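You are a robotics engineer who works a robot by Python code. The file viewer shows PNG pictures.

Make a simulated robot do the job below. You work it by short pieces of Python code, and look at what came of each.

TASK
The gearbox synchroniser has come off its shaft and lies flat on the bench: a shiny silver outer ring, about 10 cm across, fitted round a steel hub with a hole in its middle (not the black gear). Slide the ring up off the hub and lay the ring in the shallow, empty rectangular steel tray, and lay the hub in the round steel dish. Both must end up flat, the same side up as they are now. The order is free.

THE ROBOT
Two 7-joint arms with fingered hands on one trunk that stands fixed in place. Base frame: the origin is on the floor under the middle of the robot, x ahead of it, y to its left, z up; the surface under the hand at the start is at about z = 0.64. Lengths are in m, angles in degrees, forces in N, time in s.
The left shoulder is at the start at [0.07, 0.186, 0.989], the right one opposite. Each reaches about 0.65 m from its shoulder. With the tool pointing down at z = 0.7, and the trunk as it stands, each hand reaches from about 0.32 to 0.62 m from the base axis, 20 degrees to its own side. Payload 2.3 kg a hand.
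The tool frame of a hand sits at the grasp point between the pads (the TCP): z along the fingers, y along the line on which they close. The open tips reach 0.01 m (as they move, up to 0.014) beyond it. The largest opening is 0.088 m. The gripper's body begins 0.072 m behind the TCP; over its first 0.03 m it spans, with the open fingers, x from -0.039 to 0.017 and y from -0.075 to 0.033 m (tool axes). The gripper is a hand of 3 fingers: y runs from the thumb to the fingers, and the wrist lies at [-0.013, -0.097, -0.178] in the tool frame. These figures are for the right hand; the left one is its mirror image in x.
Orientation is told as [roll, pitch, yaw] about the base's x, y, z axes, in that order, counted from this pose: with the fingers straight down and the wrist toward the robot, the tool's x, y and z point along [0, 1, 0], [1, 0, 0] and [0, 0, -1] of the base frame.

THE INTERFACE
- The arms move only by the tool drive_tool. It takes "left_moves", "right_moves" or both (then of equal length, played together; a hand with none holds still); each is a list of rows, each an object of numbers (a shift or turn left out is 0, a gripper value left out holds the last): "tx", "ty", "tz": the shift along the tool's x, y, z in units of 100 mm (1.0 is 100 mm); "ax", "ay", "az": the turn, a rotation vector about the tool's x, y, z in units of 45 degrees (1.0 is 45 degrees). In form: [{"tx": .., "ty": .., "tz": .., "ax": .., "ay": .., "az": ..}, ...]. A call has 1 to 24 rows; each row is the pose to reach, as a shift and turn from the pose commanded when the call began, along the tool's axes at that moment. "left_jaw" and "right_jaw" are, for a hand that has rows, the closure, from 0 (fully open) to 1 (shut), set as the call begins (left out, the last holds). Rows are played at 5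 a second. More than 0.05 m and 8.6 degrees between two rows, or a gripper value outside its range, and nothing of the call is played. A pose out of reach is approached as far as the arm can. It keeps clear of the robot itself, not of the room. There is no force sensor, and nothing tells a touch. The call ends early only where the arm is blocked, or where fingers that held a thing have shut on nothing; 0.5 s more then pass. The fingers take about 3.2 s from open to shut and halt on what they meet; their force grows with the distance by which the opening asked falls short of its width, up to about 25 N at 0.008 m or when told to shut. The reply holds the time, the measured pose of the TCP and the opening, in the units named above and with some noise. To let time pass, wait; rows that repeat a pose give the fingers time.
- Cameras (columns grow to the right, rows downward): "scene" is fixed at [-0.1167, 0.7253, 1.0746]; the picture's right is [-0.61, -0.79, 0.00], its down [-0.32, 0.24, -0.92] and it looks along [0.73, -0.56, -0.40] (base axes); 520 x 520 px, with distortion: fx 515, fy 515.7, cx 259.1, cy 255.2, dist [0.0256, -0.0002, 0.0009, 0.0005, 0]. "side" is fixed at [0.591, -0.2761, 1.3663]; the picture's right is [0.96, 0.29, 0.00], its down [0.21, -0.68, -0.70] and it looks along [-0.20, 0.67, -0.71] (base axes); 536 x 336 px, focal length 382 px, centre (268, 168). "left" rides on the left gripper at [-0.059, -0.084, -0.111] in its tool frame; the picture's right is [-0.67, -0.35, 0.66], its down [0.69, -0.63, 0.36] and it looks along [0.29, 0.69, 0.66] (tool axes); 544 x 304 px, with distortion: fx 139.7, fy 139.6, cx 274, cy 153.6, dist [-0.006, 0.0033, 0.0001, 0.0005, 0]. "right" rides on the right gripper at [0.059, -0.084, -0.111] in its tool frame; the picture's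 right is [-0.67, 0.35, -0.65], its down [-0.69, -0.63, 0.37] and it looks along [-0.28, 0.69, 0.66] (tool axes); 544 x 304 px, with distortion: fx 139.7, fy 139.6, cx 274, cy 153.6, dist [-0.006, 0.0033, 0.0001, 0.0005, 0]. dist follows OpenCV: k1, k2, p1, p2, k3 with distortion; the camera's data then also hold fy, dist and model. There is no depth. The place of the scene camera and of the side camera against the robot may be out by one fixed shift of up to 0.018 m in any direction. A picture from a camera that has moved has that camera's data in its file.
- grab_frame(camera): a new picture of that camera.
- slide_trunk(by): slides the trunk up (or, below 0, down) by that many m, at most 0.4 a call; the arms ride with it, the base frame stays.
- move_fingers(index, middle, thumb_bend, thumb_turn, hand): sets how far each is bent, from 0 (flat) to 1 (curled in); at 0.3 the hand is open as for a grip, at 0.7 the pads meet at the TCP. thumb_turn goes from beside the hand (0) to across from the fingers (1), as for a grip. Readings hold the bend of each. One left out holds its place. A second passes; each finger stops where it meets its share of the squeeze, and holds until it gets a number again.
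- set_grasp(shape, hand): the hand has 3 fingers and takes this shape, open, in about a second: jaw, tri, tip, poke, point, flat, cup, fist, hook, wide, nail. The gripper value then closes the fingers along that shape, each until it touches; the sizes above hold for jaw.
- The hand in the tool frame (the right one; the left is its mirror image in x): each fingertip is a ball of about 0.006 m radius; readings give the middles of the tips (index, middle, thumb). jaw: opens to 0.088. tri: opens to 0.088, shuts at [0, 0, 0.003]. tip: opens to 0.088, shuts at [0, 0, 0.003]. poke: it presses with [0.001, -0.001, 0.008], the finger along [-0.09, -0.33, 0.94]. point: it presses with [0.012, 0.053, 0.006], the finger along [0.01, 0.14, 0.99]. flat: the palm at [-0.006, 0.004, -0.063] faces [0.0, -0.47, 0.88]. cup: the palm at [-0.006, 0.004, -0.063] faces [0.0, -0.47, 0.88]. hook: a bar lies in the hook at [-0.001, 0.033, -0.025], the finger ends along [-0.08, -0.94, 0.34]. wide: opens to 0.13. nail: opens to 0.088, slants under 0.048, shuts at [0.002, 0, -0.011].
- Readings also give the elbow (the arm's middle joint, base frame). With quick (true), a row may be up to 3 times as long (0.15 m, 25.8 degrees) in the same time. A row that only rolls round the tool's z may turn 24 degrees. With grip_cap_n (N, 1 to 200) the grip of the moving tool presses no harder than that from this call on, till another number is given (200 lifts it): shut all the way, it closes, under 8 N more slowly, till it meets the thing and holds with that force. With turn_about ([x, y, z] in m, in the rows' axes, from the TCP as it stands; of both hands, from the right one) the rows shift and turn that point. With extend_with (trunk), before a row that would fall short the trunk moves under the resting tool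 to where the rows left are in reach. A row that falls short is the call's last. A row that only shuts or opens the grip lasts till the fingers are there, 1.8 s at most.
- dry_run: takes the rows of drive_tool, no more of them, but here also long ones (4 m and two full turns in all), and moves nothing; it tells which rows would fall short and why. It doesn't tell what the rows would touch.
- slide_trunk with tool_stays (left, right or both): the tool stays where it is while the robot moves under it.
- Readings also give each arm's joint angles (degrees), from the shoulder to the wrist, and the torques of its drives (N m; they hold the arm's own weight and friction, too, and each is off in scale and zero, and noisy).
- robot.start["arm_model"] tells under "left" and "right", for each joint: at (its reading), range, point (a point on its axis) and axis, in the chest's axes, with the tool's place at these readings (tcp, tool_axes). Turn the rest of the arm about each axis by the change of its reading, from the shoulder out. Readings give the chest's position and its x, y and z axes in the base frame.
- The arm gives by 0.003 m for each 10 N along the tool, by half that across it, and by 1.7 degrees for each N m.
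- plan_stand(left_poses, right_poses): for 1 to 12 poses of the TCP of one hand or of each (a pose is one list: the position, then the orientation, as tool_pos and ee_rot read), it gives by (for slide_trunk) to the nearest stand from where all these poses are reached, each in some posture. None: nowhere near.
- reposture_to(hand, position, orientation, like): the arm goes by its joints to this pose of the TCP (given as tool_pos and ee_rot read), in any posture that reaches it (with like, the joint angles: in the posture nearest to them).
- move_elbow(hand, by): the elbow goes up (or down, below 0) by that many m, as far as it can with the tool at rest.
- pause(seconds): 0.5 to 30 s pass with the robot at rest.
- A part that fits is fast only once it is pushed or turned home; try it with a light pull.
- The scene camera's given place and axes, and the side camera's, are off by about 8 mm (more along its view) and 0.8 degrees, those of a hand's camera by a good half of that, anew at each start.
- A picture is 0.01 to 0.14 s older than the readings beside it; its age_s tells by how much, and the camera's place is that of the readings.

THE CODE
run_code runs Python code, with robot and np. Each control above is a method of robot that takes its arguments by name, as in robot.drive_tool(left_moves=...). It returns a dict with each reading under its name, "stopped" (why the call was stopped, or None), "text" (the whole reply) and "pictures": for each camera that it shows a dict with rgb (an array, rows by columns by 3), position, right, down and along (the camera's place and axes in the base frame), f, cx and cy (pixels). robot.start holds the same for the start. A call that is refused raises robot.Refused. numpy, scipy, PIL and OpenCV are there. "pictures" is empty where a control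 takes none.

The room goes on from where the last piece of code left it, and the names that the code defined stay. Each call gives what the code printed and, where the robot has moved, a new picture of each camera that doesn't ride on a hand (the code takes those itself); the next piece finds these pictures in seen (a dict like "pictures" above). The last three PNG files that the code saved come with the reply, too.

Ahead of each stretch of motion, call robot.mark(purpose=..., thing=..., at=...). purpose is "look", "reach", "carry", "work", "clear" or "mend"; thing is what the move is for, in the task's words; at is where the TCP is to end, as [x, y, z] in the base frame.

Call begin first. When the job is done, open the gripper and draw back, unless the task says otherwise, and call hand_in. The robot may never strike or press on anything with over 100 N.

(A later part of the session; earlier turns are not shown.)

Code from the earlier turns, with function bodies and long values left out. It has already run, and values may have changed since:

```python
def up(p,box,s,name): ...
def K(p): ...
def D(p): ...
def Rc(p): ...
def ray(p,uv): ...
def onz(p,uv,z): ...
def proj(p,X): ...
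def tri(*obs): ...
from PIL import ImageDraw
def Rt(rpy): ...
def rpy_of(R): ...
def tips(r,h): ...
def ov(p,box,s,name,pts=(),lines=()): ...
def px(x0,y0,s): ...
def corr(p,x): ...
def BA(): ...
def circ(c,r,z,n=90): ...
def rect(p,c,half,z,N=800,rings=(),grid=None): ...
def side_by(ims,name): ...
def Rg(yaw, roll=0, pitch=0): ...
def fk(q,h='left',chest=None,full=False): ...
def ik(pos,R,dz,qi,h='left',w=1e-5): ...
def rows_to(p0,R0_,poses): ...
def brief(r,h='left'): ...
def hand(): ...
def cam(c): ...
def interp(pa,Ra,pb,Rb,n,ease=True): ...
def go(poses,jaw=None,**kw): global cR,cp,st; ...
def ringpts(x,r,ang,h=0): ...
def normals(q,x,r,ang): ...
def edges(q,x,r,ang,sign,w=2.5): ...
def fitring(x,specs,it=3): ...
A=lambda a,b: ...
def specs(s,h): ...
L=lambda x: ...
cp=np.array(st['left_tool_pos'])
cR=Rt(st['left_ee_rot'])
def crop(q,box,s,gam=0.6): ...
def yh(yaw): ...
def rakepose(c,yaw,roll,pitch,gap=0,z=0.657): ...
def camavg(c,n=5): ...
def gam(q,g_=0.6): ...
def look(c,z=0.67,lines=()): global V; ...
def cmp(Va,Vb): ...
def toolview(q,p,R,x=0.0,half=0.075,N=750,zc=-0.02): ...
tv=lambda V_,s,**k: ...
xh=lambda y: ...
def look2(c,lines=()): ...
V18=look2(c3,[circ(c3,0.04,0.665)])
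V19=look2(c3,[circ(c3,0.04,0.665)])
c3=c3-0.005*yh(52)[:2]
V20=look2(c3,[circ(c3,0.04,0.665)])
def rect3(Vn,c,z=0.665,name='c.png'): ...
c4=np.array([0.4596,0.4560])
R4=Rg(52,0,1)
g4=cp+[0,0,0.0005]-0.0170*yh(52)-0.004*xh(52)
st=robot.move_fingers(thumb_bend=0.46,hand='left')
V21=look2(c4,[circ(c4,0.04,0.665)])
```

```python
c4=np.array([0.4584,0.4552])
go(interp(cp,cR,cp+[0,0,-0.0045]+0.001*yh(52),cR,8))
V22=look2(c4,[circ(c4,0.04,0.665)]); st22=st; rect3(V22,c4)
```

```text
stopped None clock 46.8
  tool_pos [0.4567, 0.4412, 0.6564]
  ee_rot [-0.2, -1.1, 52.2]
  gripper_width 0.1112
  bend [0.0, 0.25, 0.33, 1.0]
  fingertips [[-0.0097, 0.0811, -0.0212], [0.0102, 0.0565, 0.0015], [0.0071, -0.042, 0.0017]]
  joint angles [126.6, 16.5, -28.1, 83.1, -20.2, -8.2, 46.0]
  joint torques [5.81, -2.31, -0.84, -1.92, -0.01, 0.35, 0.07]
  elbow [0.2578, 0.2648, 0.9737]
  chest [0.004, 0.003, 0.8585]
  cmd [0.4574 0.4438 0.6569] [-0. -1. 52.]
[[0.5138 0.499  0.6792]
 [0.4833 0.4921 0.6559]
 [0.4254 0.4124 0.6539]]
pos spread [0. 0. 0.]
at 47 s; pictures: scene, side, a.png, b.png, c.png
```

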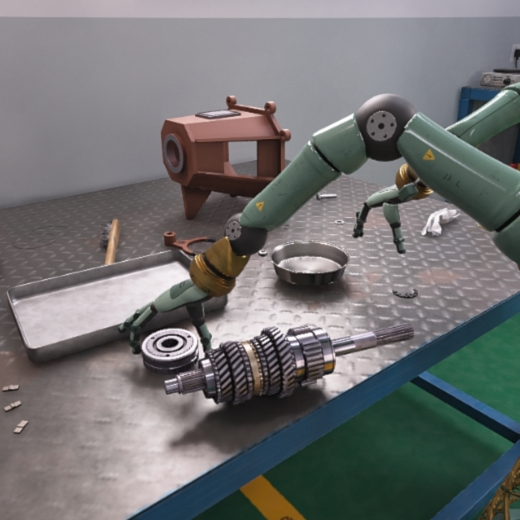

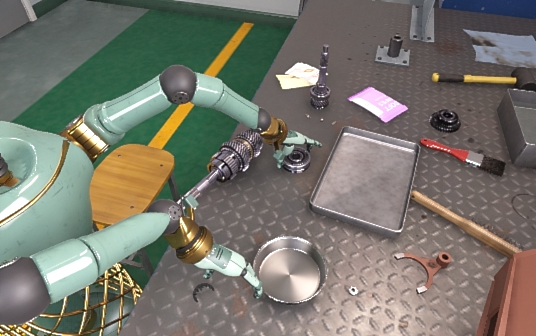

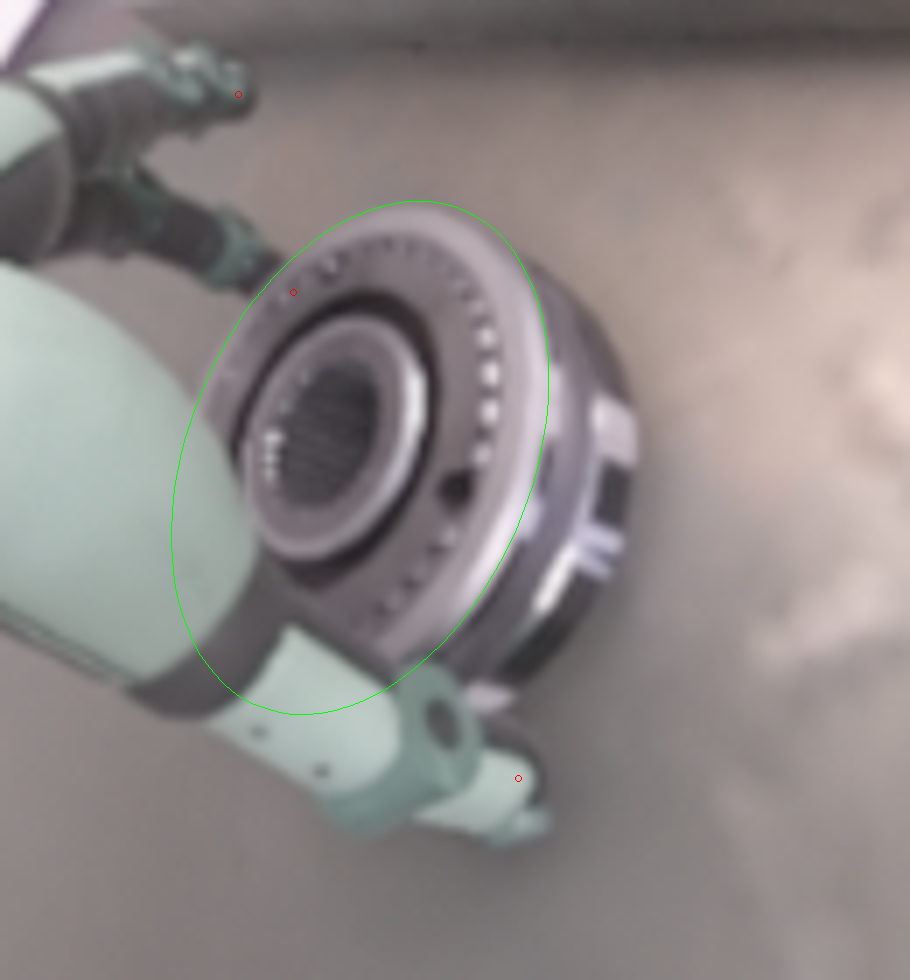

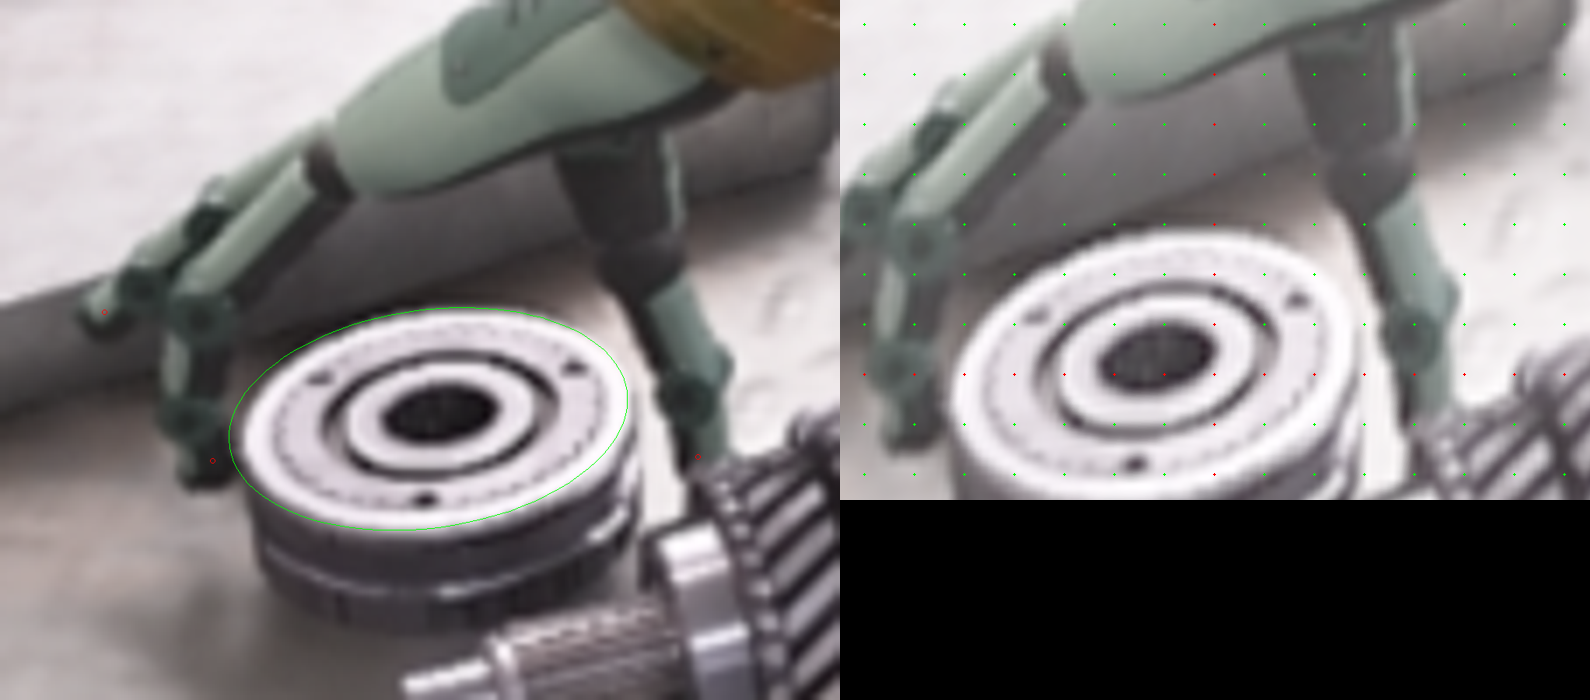

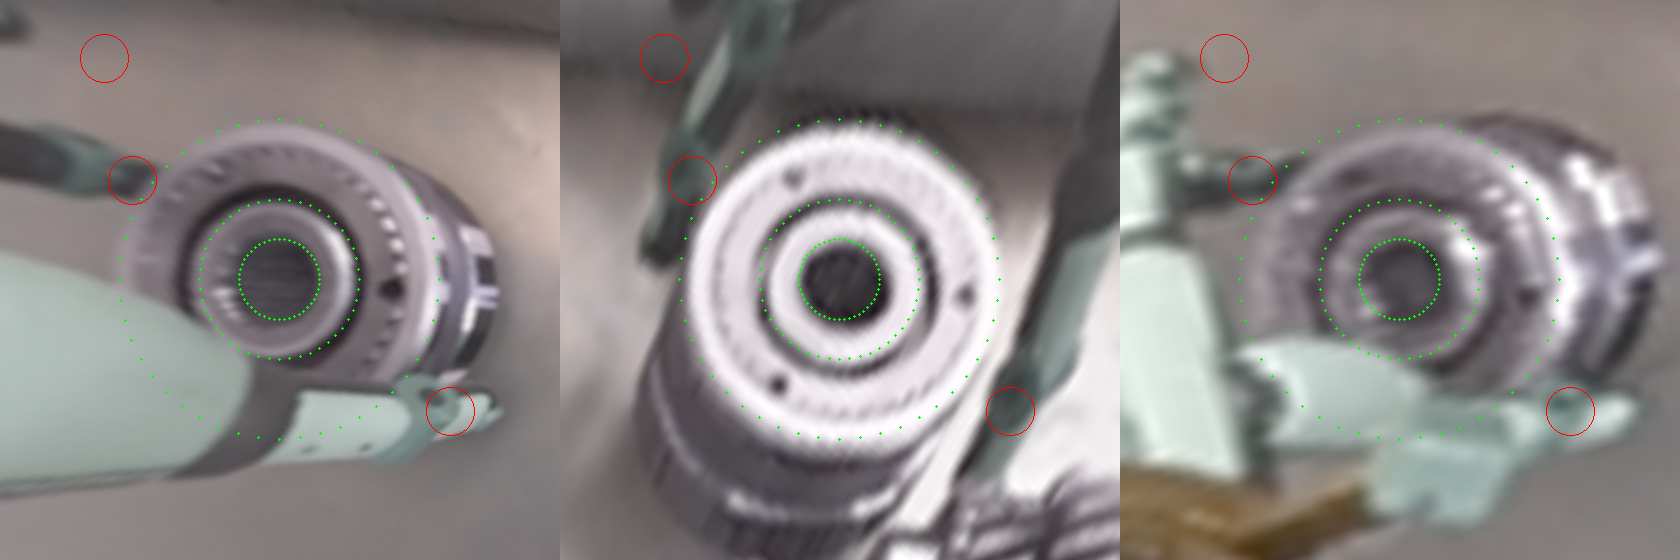

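```python
st=robot.move_fingers(thumb_bend=0.46,thumb_turn=1.0,hand='left'); brief(st); print(tips(st,'left'))
V23=look2(c4,[circ(c4,0.04,0.665)]); st23=st; rect3(V23,c4)
```

```text
stopped None clock 47.7
  tool_pos [0.4567, 0.4411, 0.6564]
  ee_rot [-0.1, -1.1, 52.2]
  gripper_width 0.1113
  bend [0.0, 0.25, 0.33, 1.0]
  fingertips [[-0.0097, 0.0811, -0.0212], [0.0102, 0.0565, 0.0015], [0.0009, -0.0422, 0.0011]]
  joint angles [126.6, 16.5, -28.1, 83.1, -20.2, -8.2, 46.0]
  joint torques [5.89, -1.82, -0.79, -2.11, 0.01, 0.31, 0.07]
  elbow [0.2578, 0.2648, 0.9737]
  chest [0.004, 0.003, 0.8585]
[[0.5138 0.4989 0.6792]
 [0.4833 0.492  0.656 ]
 [0.4301 0.4083 0.6545]]
pos spread [0. 0. 0.]
at 48 s; pictures: scene, side, a.png, b.png, c.png
```

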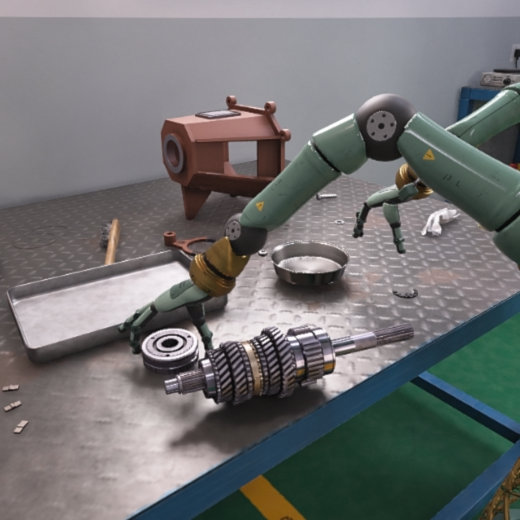

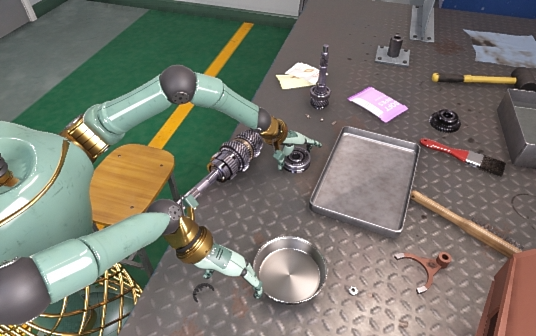

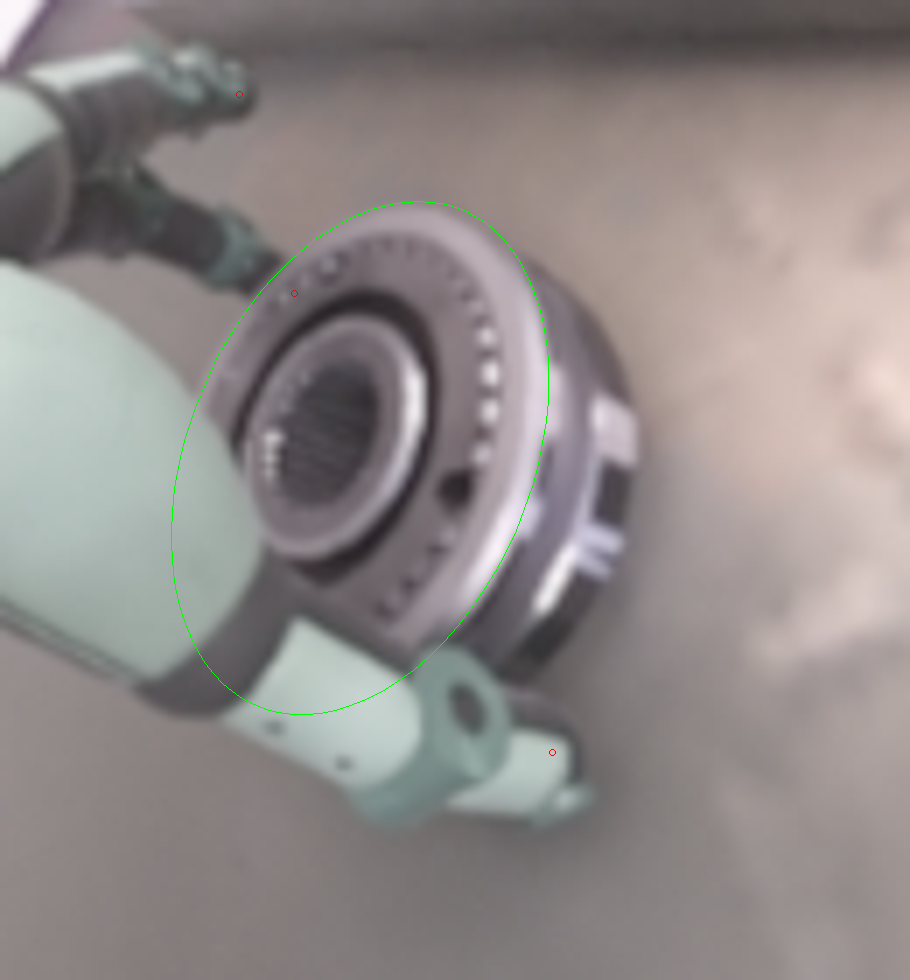

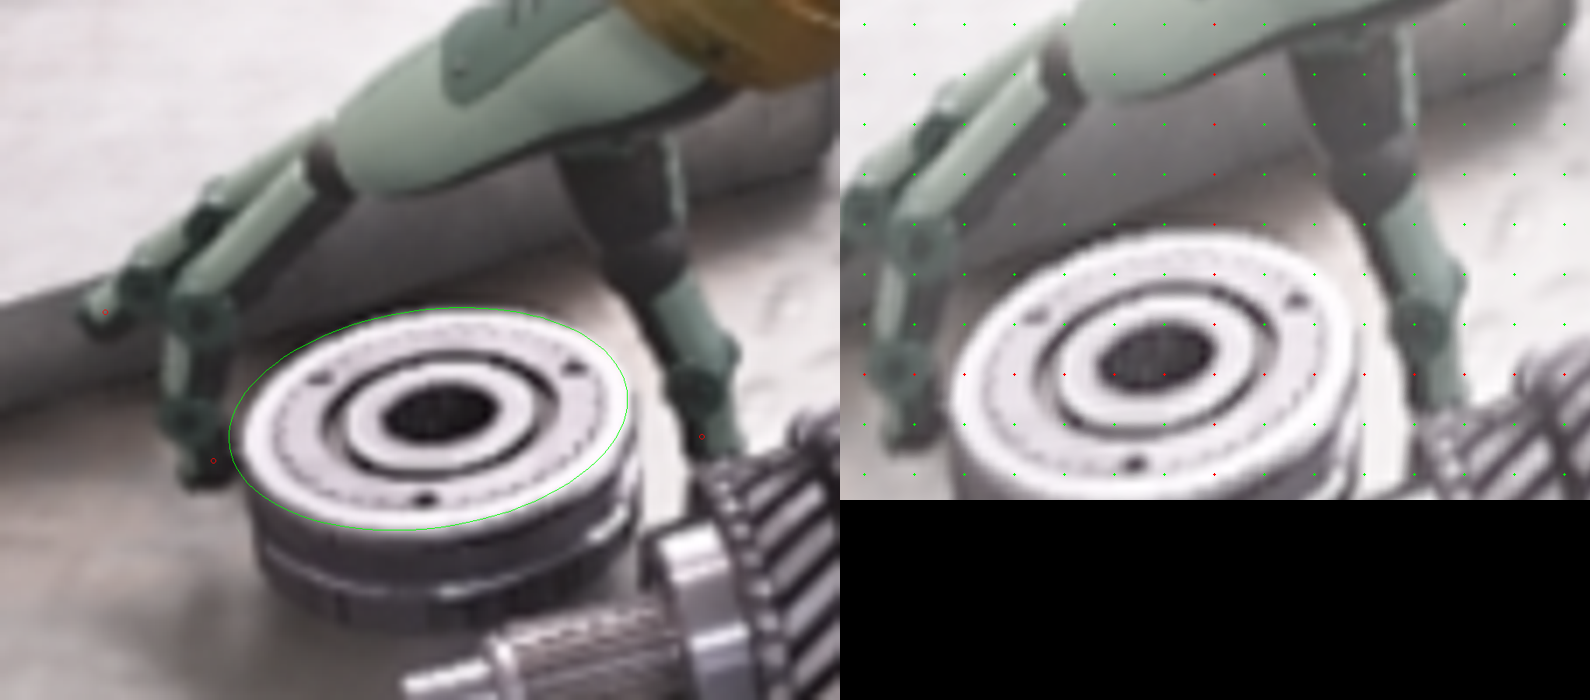

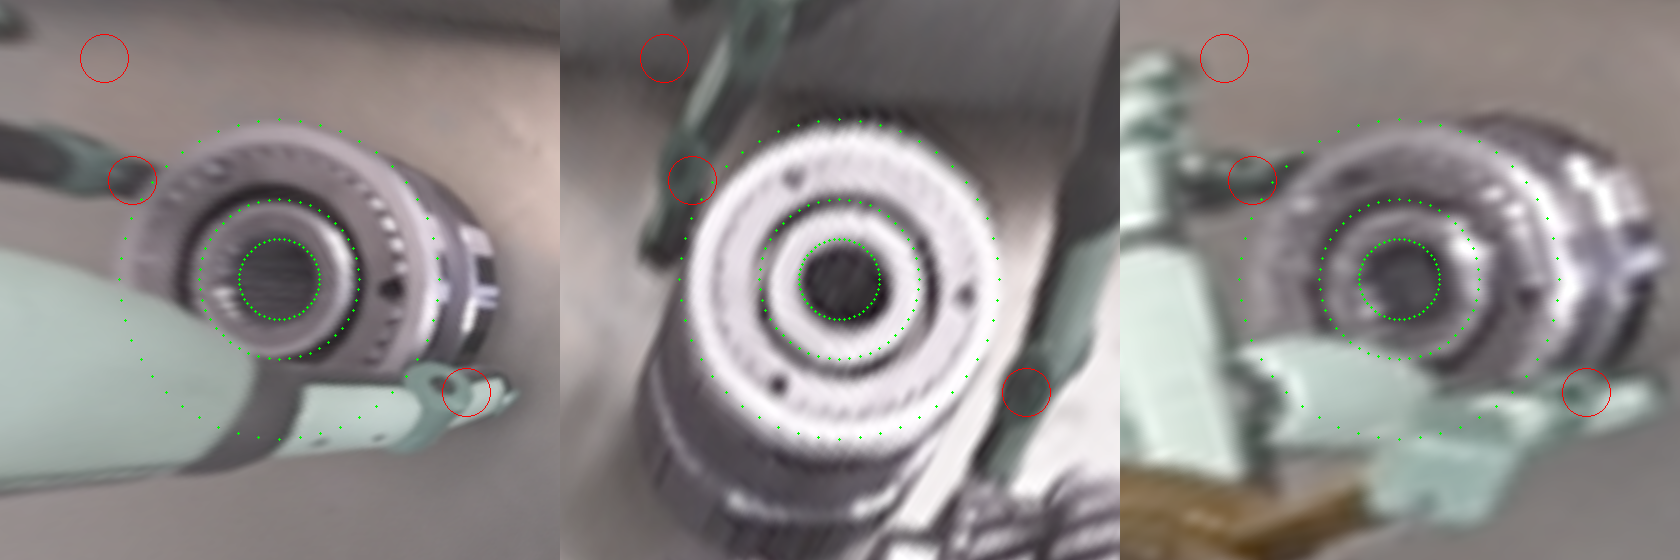

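```python
st=robot.move_fingers(thumb_bend=0.66,thumb_turn=1.0,hand='left'); brief(st); print(tips(st,'left'))
V24=look2(c4,[circ(c4,0.04,0.665)]); st24=st; rect3(V24,c4); cmp(V23,V24)
```

```text
stopped None clock 49.0
  tool_pos [0.4556, 0.4422, 0.6571]
  ee_rot [-0.2, -1.1, 52.2]
  gripper_width 0.1009
  bend [0.0, 0.26, 0.33, 1.0]
  fingertips [[-0.0097, 0.0811, -0.0212], [0.009, 0.0562, 0.0026], [-0.0027, -0.0316, 0.0049]]
  joint angles [126.6, 16.5, -28.0, 83.0, -20.2, -8.3, 45.9]
  joint torques [5.99, -2.37, -0.52, -1.26, 0.06, 0.15, 0.09]
  elbow [0.2578, 0.2648, 0.9737]
  chest [0.0043, 0.0035, 0.8585]
[[0.5127 0.5    0.6799]
 [0.483  0.4921 0.6555]
 [0.4384 0.4156 0.6516]]
pos spread [0. 0. 0.]
at 49 s; pictures: scene, side, b.png, c.png, a.png
```

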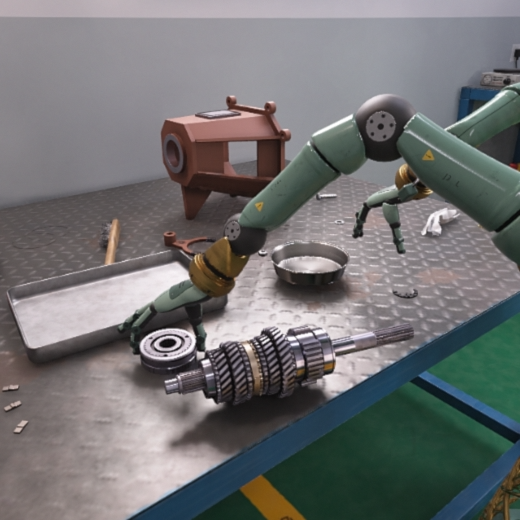

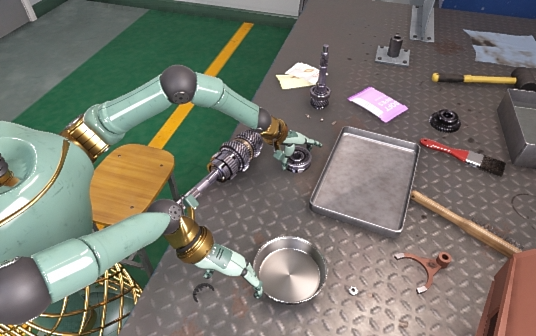

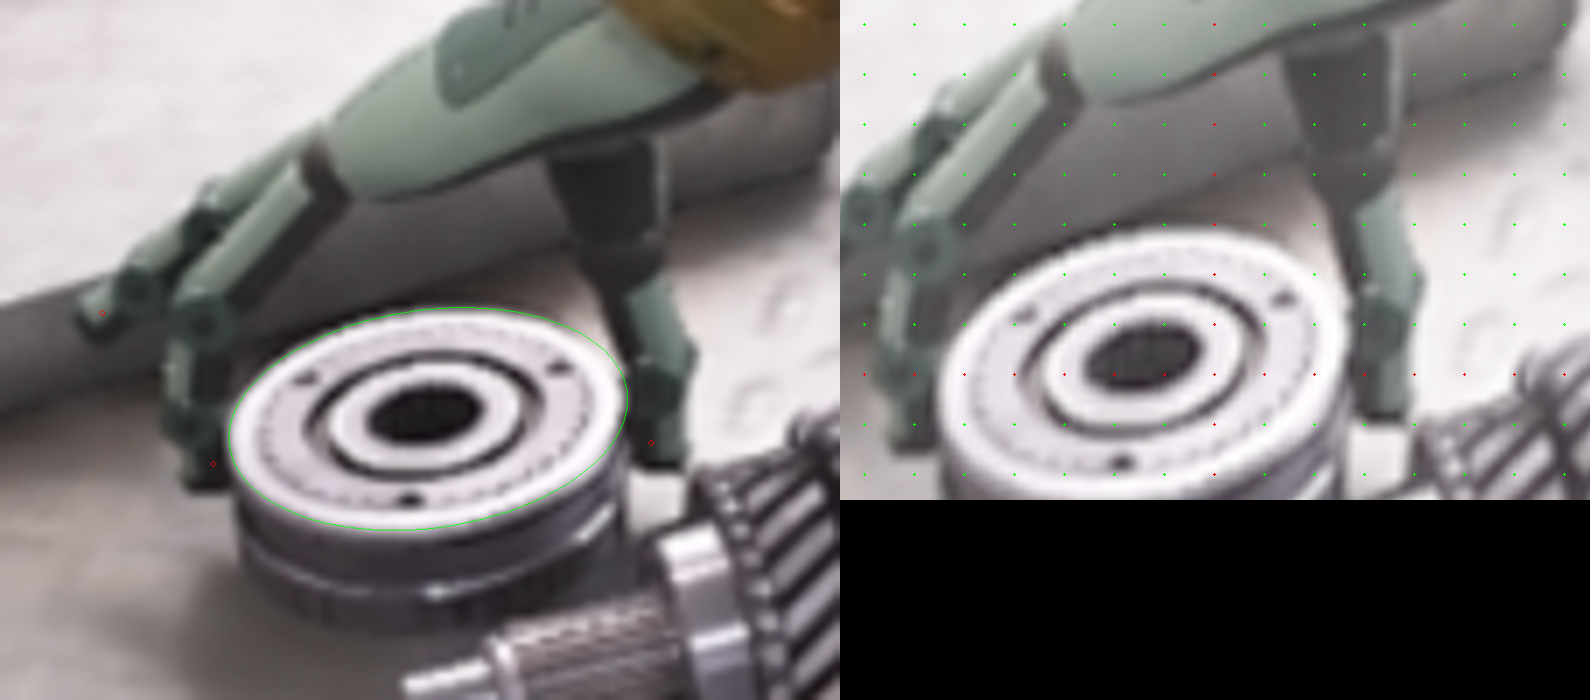

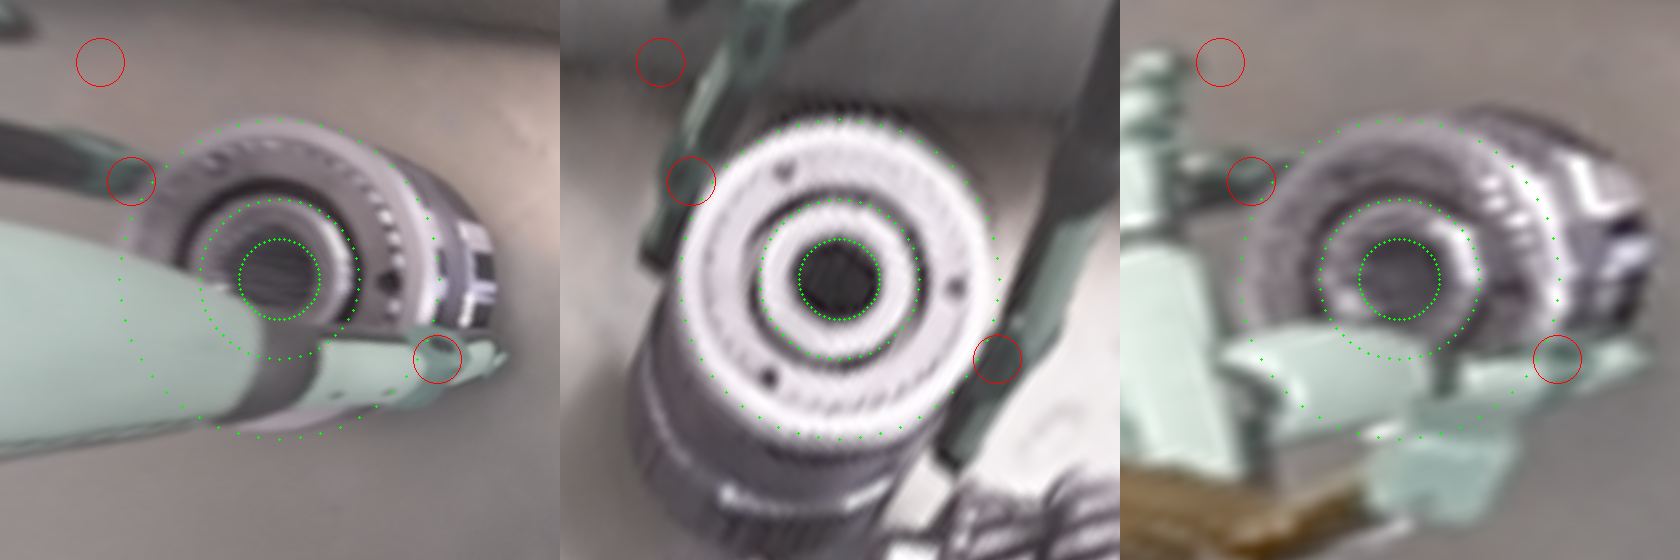

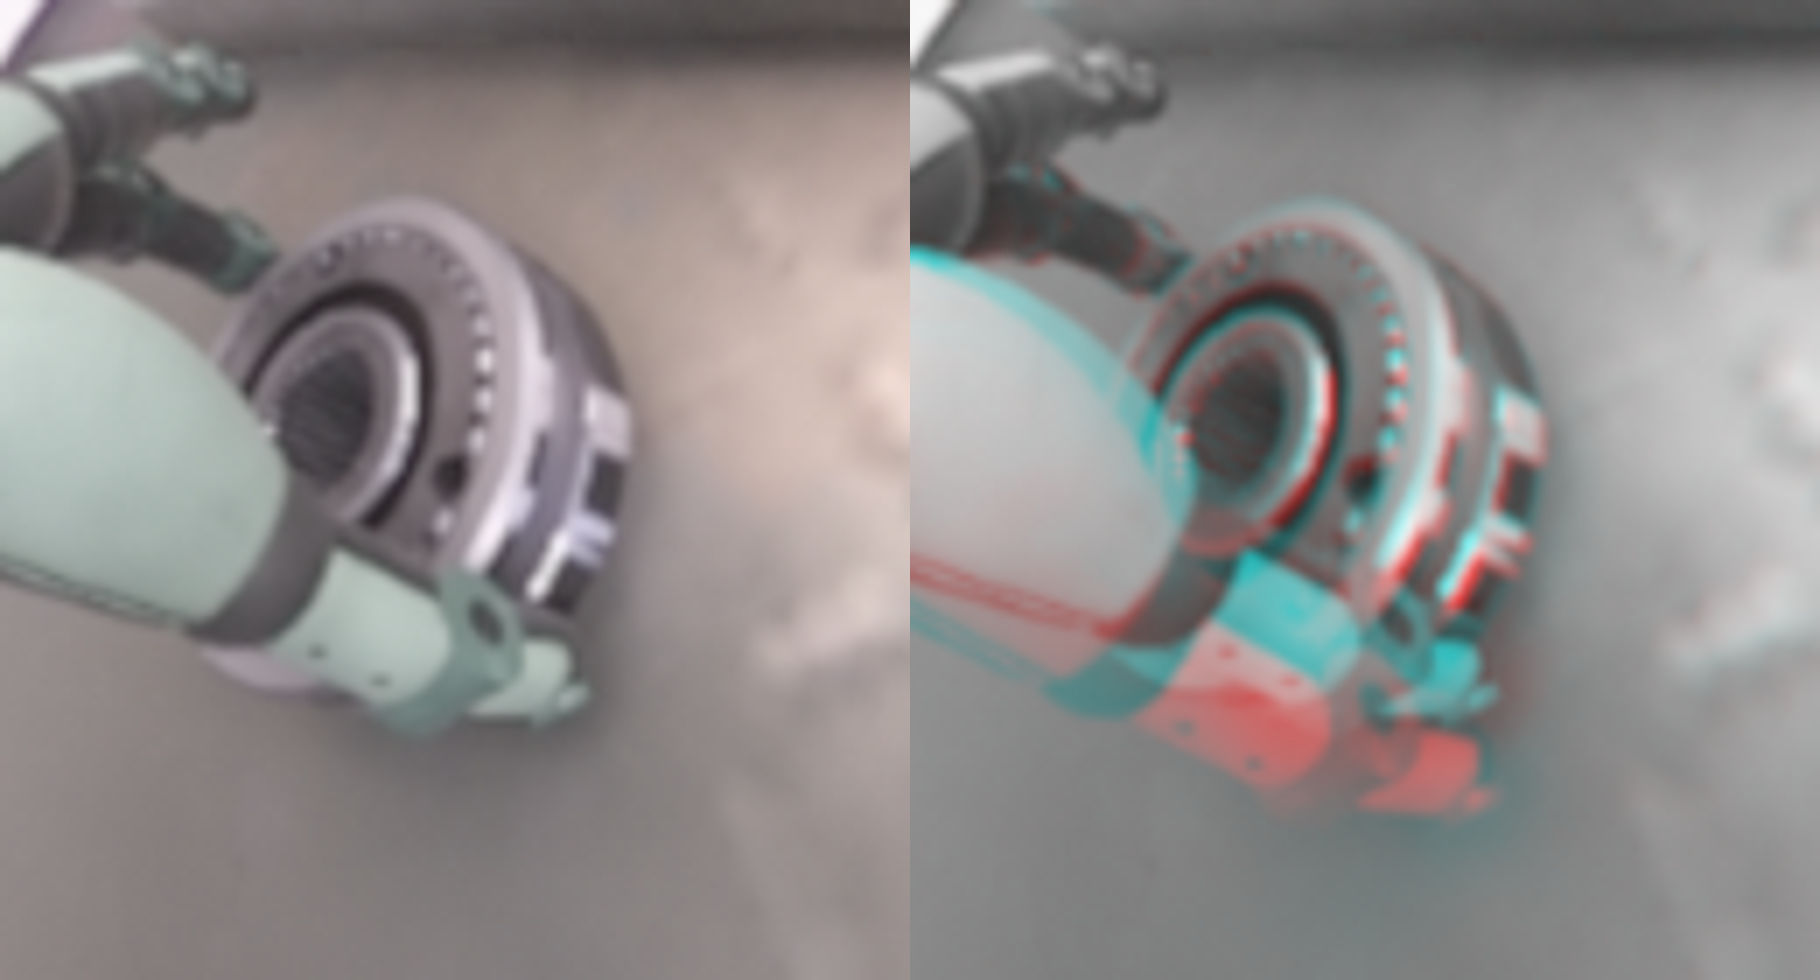

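```python
c4=np.array([0.4593,0.4562])
st=robot.move_fingers(thumb_bend=0.8,thumb_turn=1.0,hand='left'); brief(st); print(tips(st,'left'))
V25=look2(c4,[circ(c4,0.04,0.665)]); st25=st; rect3(V25,c4); cmp(V24,V25)
```

```text
stopped None clock 49.9
  tool_pos [0.4564, 0.4418, 0.6561]
  ee_rot [-0.1, -1.1, 52.2]
  gripper_width 0.1097
  bend [0.0, 0.25, 0.33, 1.0]
  fingertips [[-0.0097, 0.0811, -0.0212], [0.0098, 0.0579, 0.0023], [0.0042, -0.0414, 0.0019]]
  joint angles [126.6, 16.5, -28.0, 83.1, -20.2, -8.2, 46.0]
  joint torques [5.96, -1.95, -0.84, -1.98, -0.02, 0.31, 0.07]
  elbow [0.2578, 0.2648, 0.9737]
  chest [0.0041, 0.0031, 0.8585]
[[0.5135 0.4996 0.6789]
 [0.4842 0.4936 0.6549]
 [0.4277 0.4117 0.6534]]
pos spread [0. 0. 0.]
at 50 s; pictures: scene, side, b.png, c.png, a.png
```

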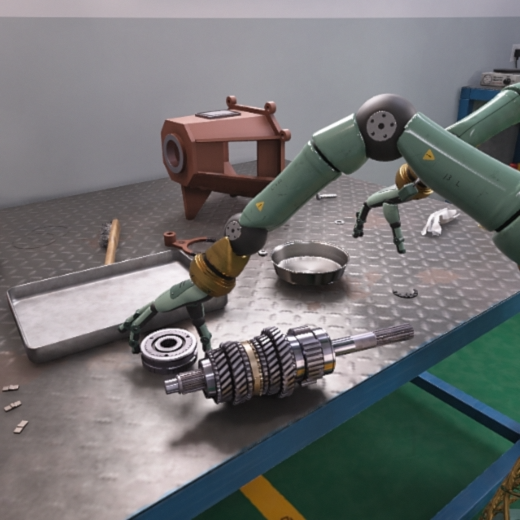

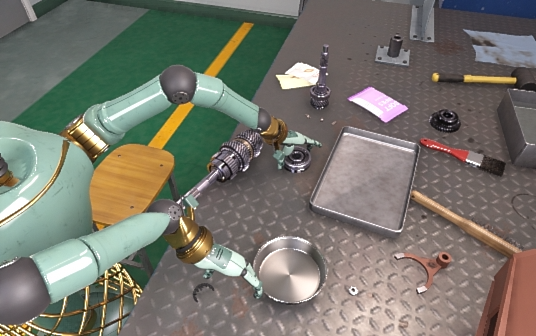

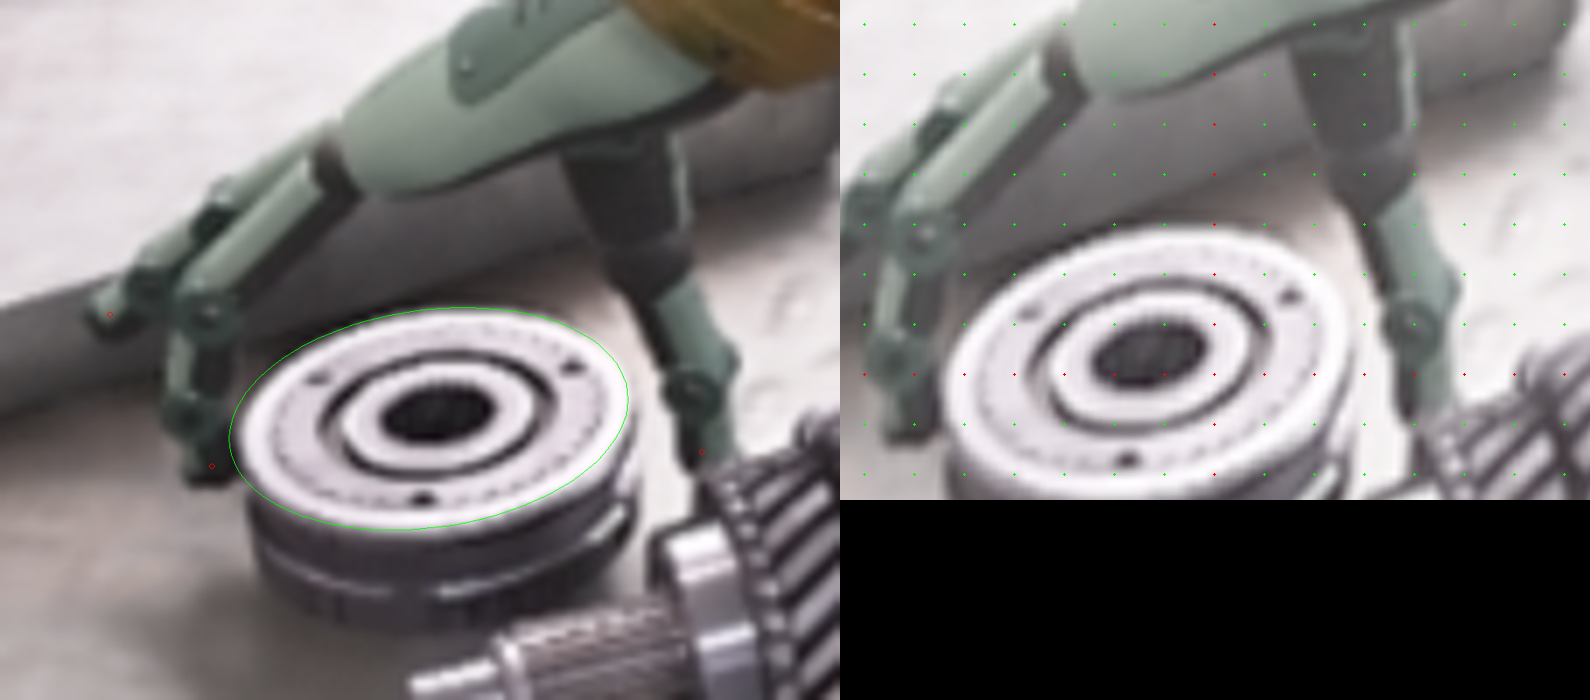

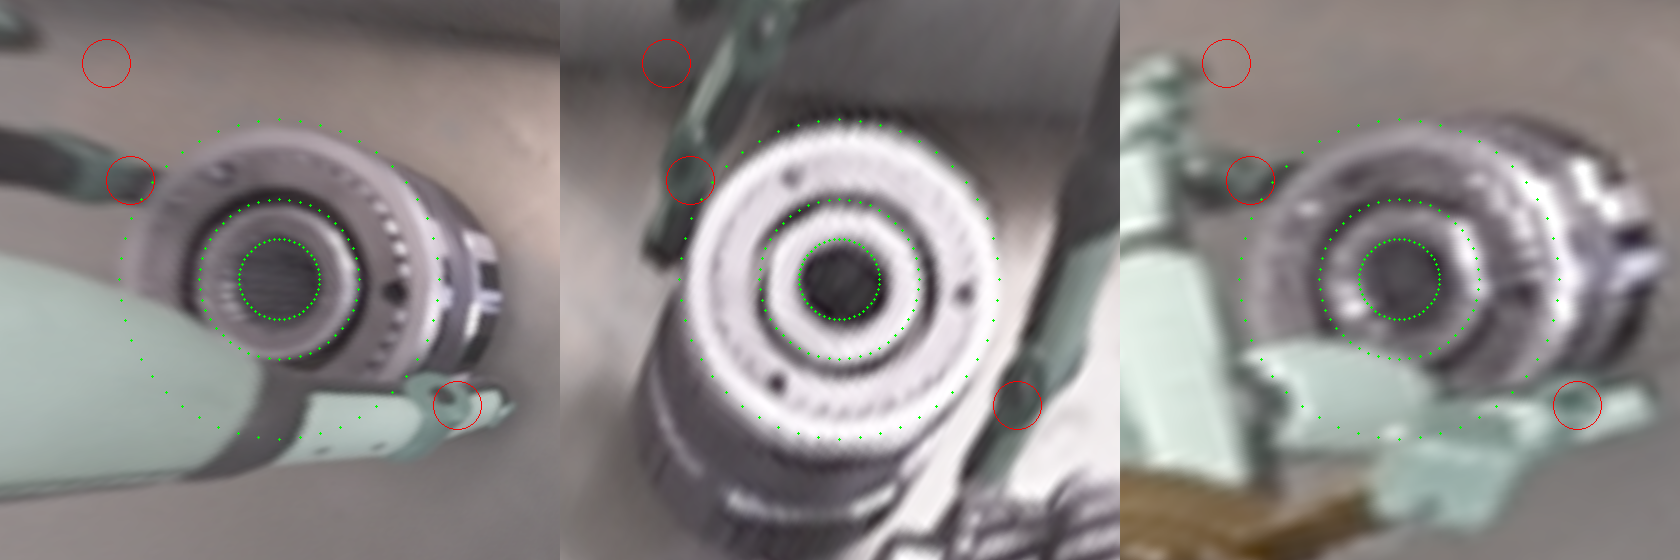

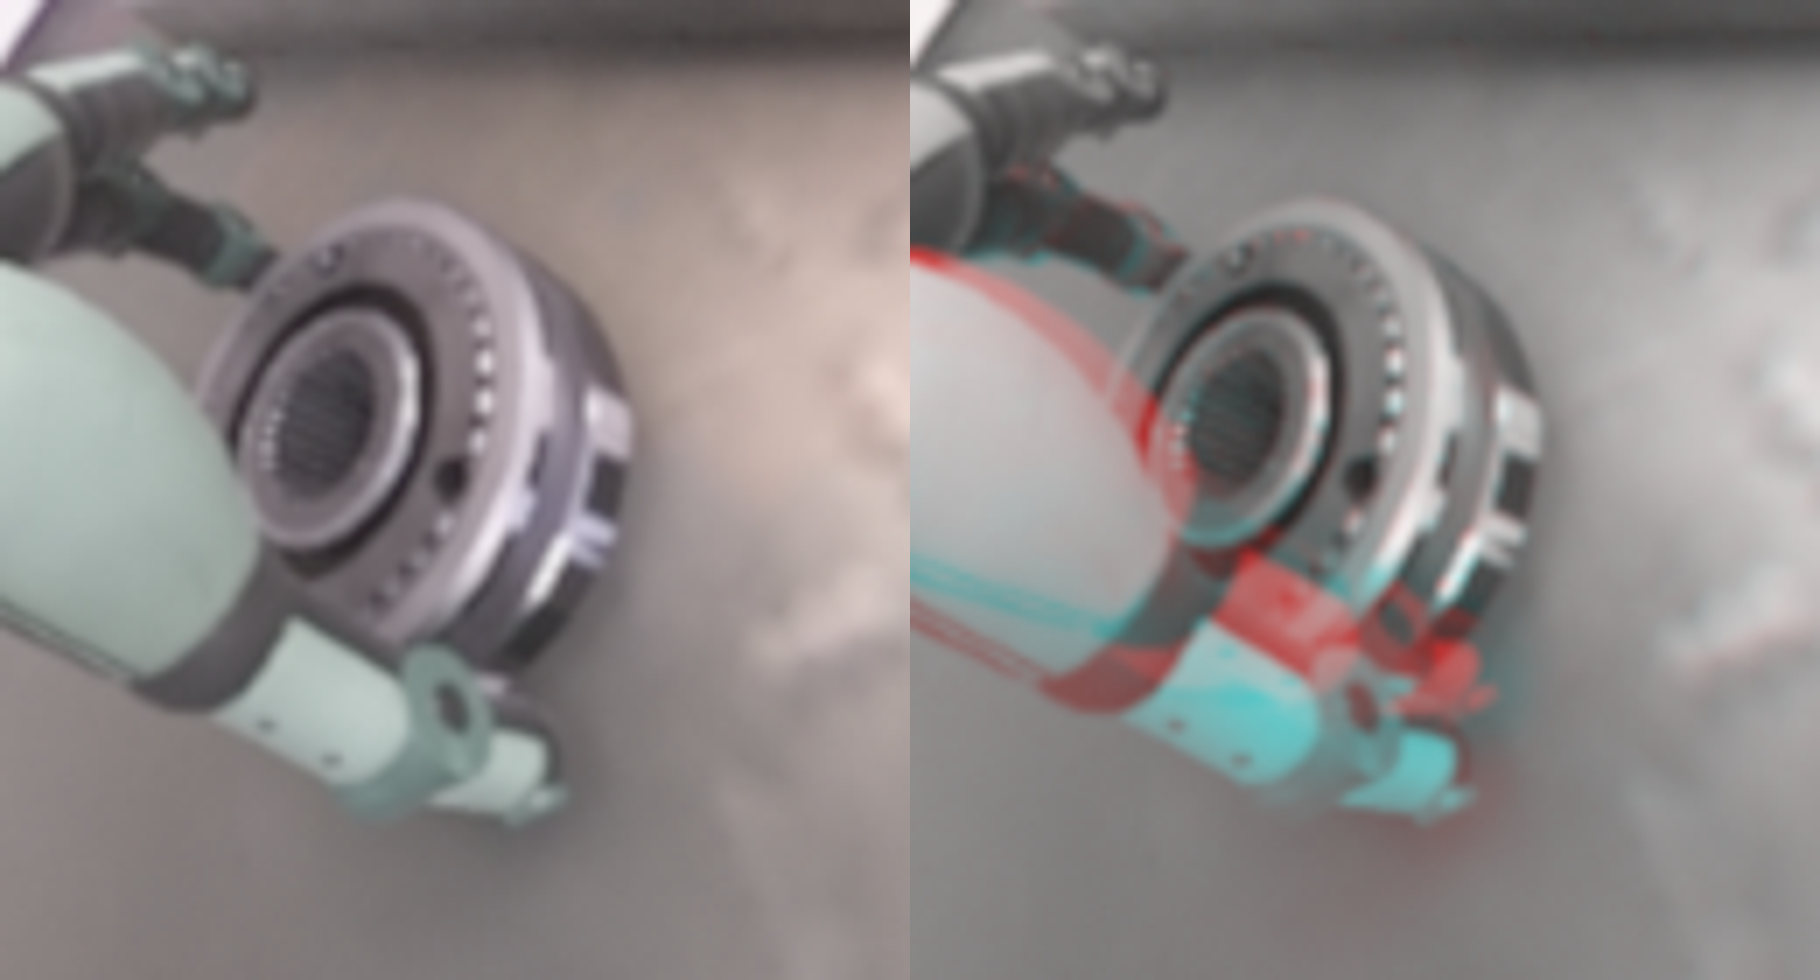

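```python
for i in range(3):
    st=robot.pause(seconds=0.8); print(st['clock'],st['left_bend'],st['left_fingertips'],st['left_joint torques'])
V26=look2(c4,[circ(c4,0.04,0.665)]); st26=st; rect3(V26,c4); cmp(V24,V26)
```

```text
50.7 [0.0, 0.25, 0.33, 1.0] [[-0.0097, 0.0811, -0.0212], [0.0106, 0.0569, 0.0017], [0.0042, -0.0414, 0.0019]] [5.88, -1.84, -0.78, -2.03, 0.01, 0.27, 0.05]
51.5 [0.0, 0.25, 0.33, 1.0] [[-0.0097, 0.0811, -0.0212], [0.0106, 0.0569, 0.0017], [0.0042, -0.0414, 0.0019]] [5.98, -1.87, -0.71, -1.98, -0.02, 0.27, 0.05]
52.3 [0.0, 0.25, 0.33, 1.0] [[-0.0097, 0.0811, -0.0212], [0.0106, 0.0569, 0.0017], [0.0042, -0.0414, 0.0019]] [5.89, -1.85, -0.81, -2.06, 0.0, 0.28, 0.05]
pos spread [0. 0. 0.]
at 52 s; pictures: scene, side, b.png, c.png, a.png
```

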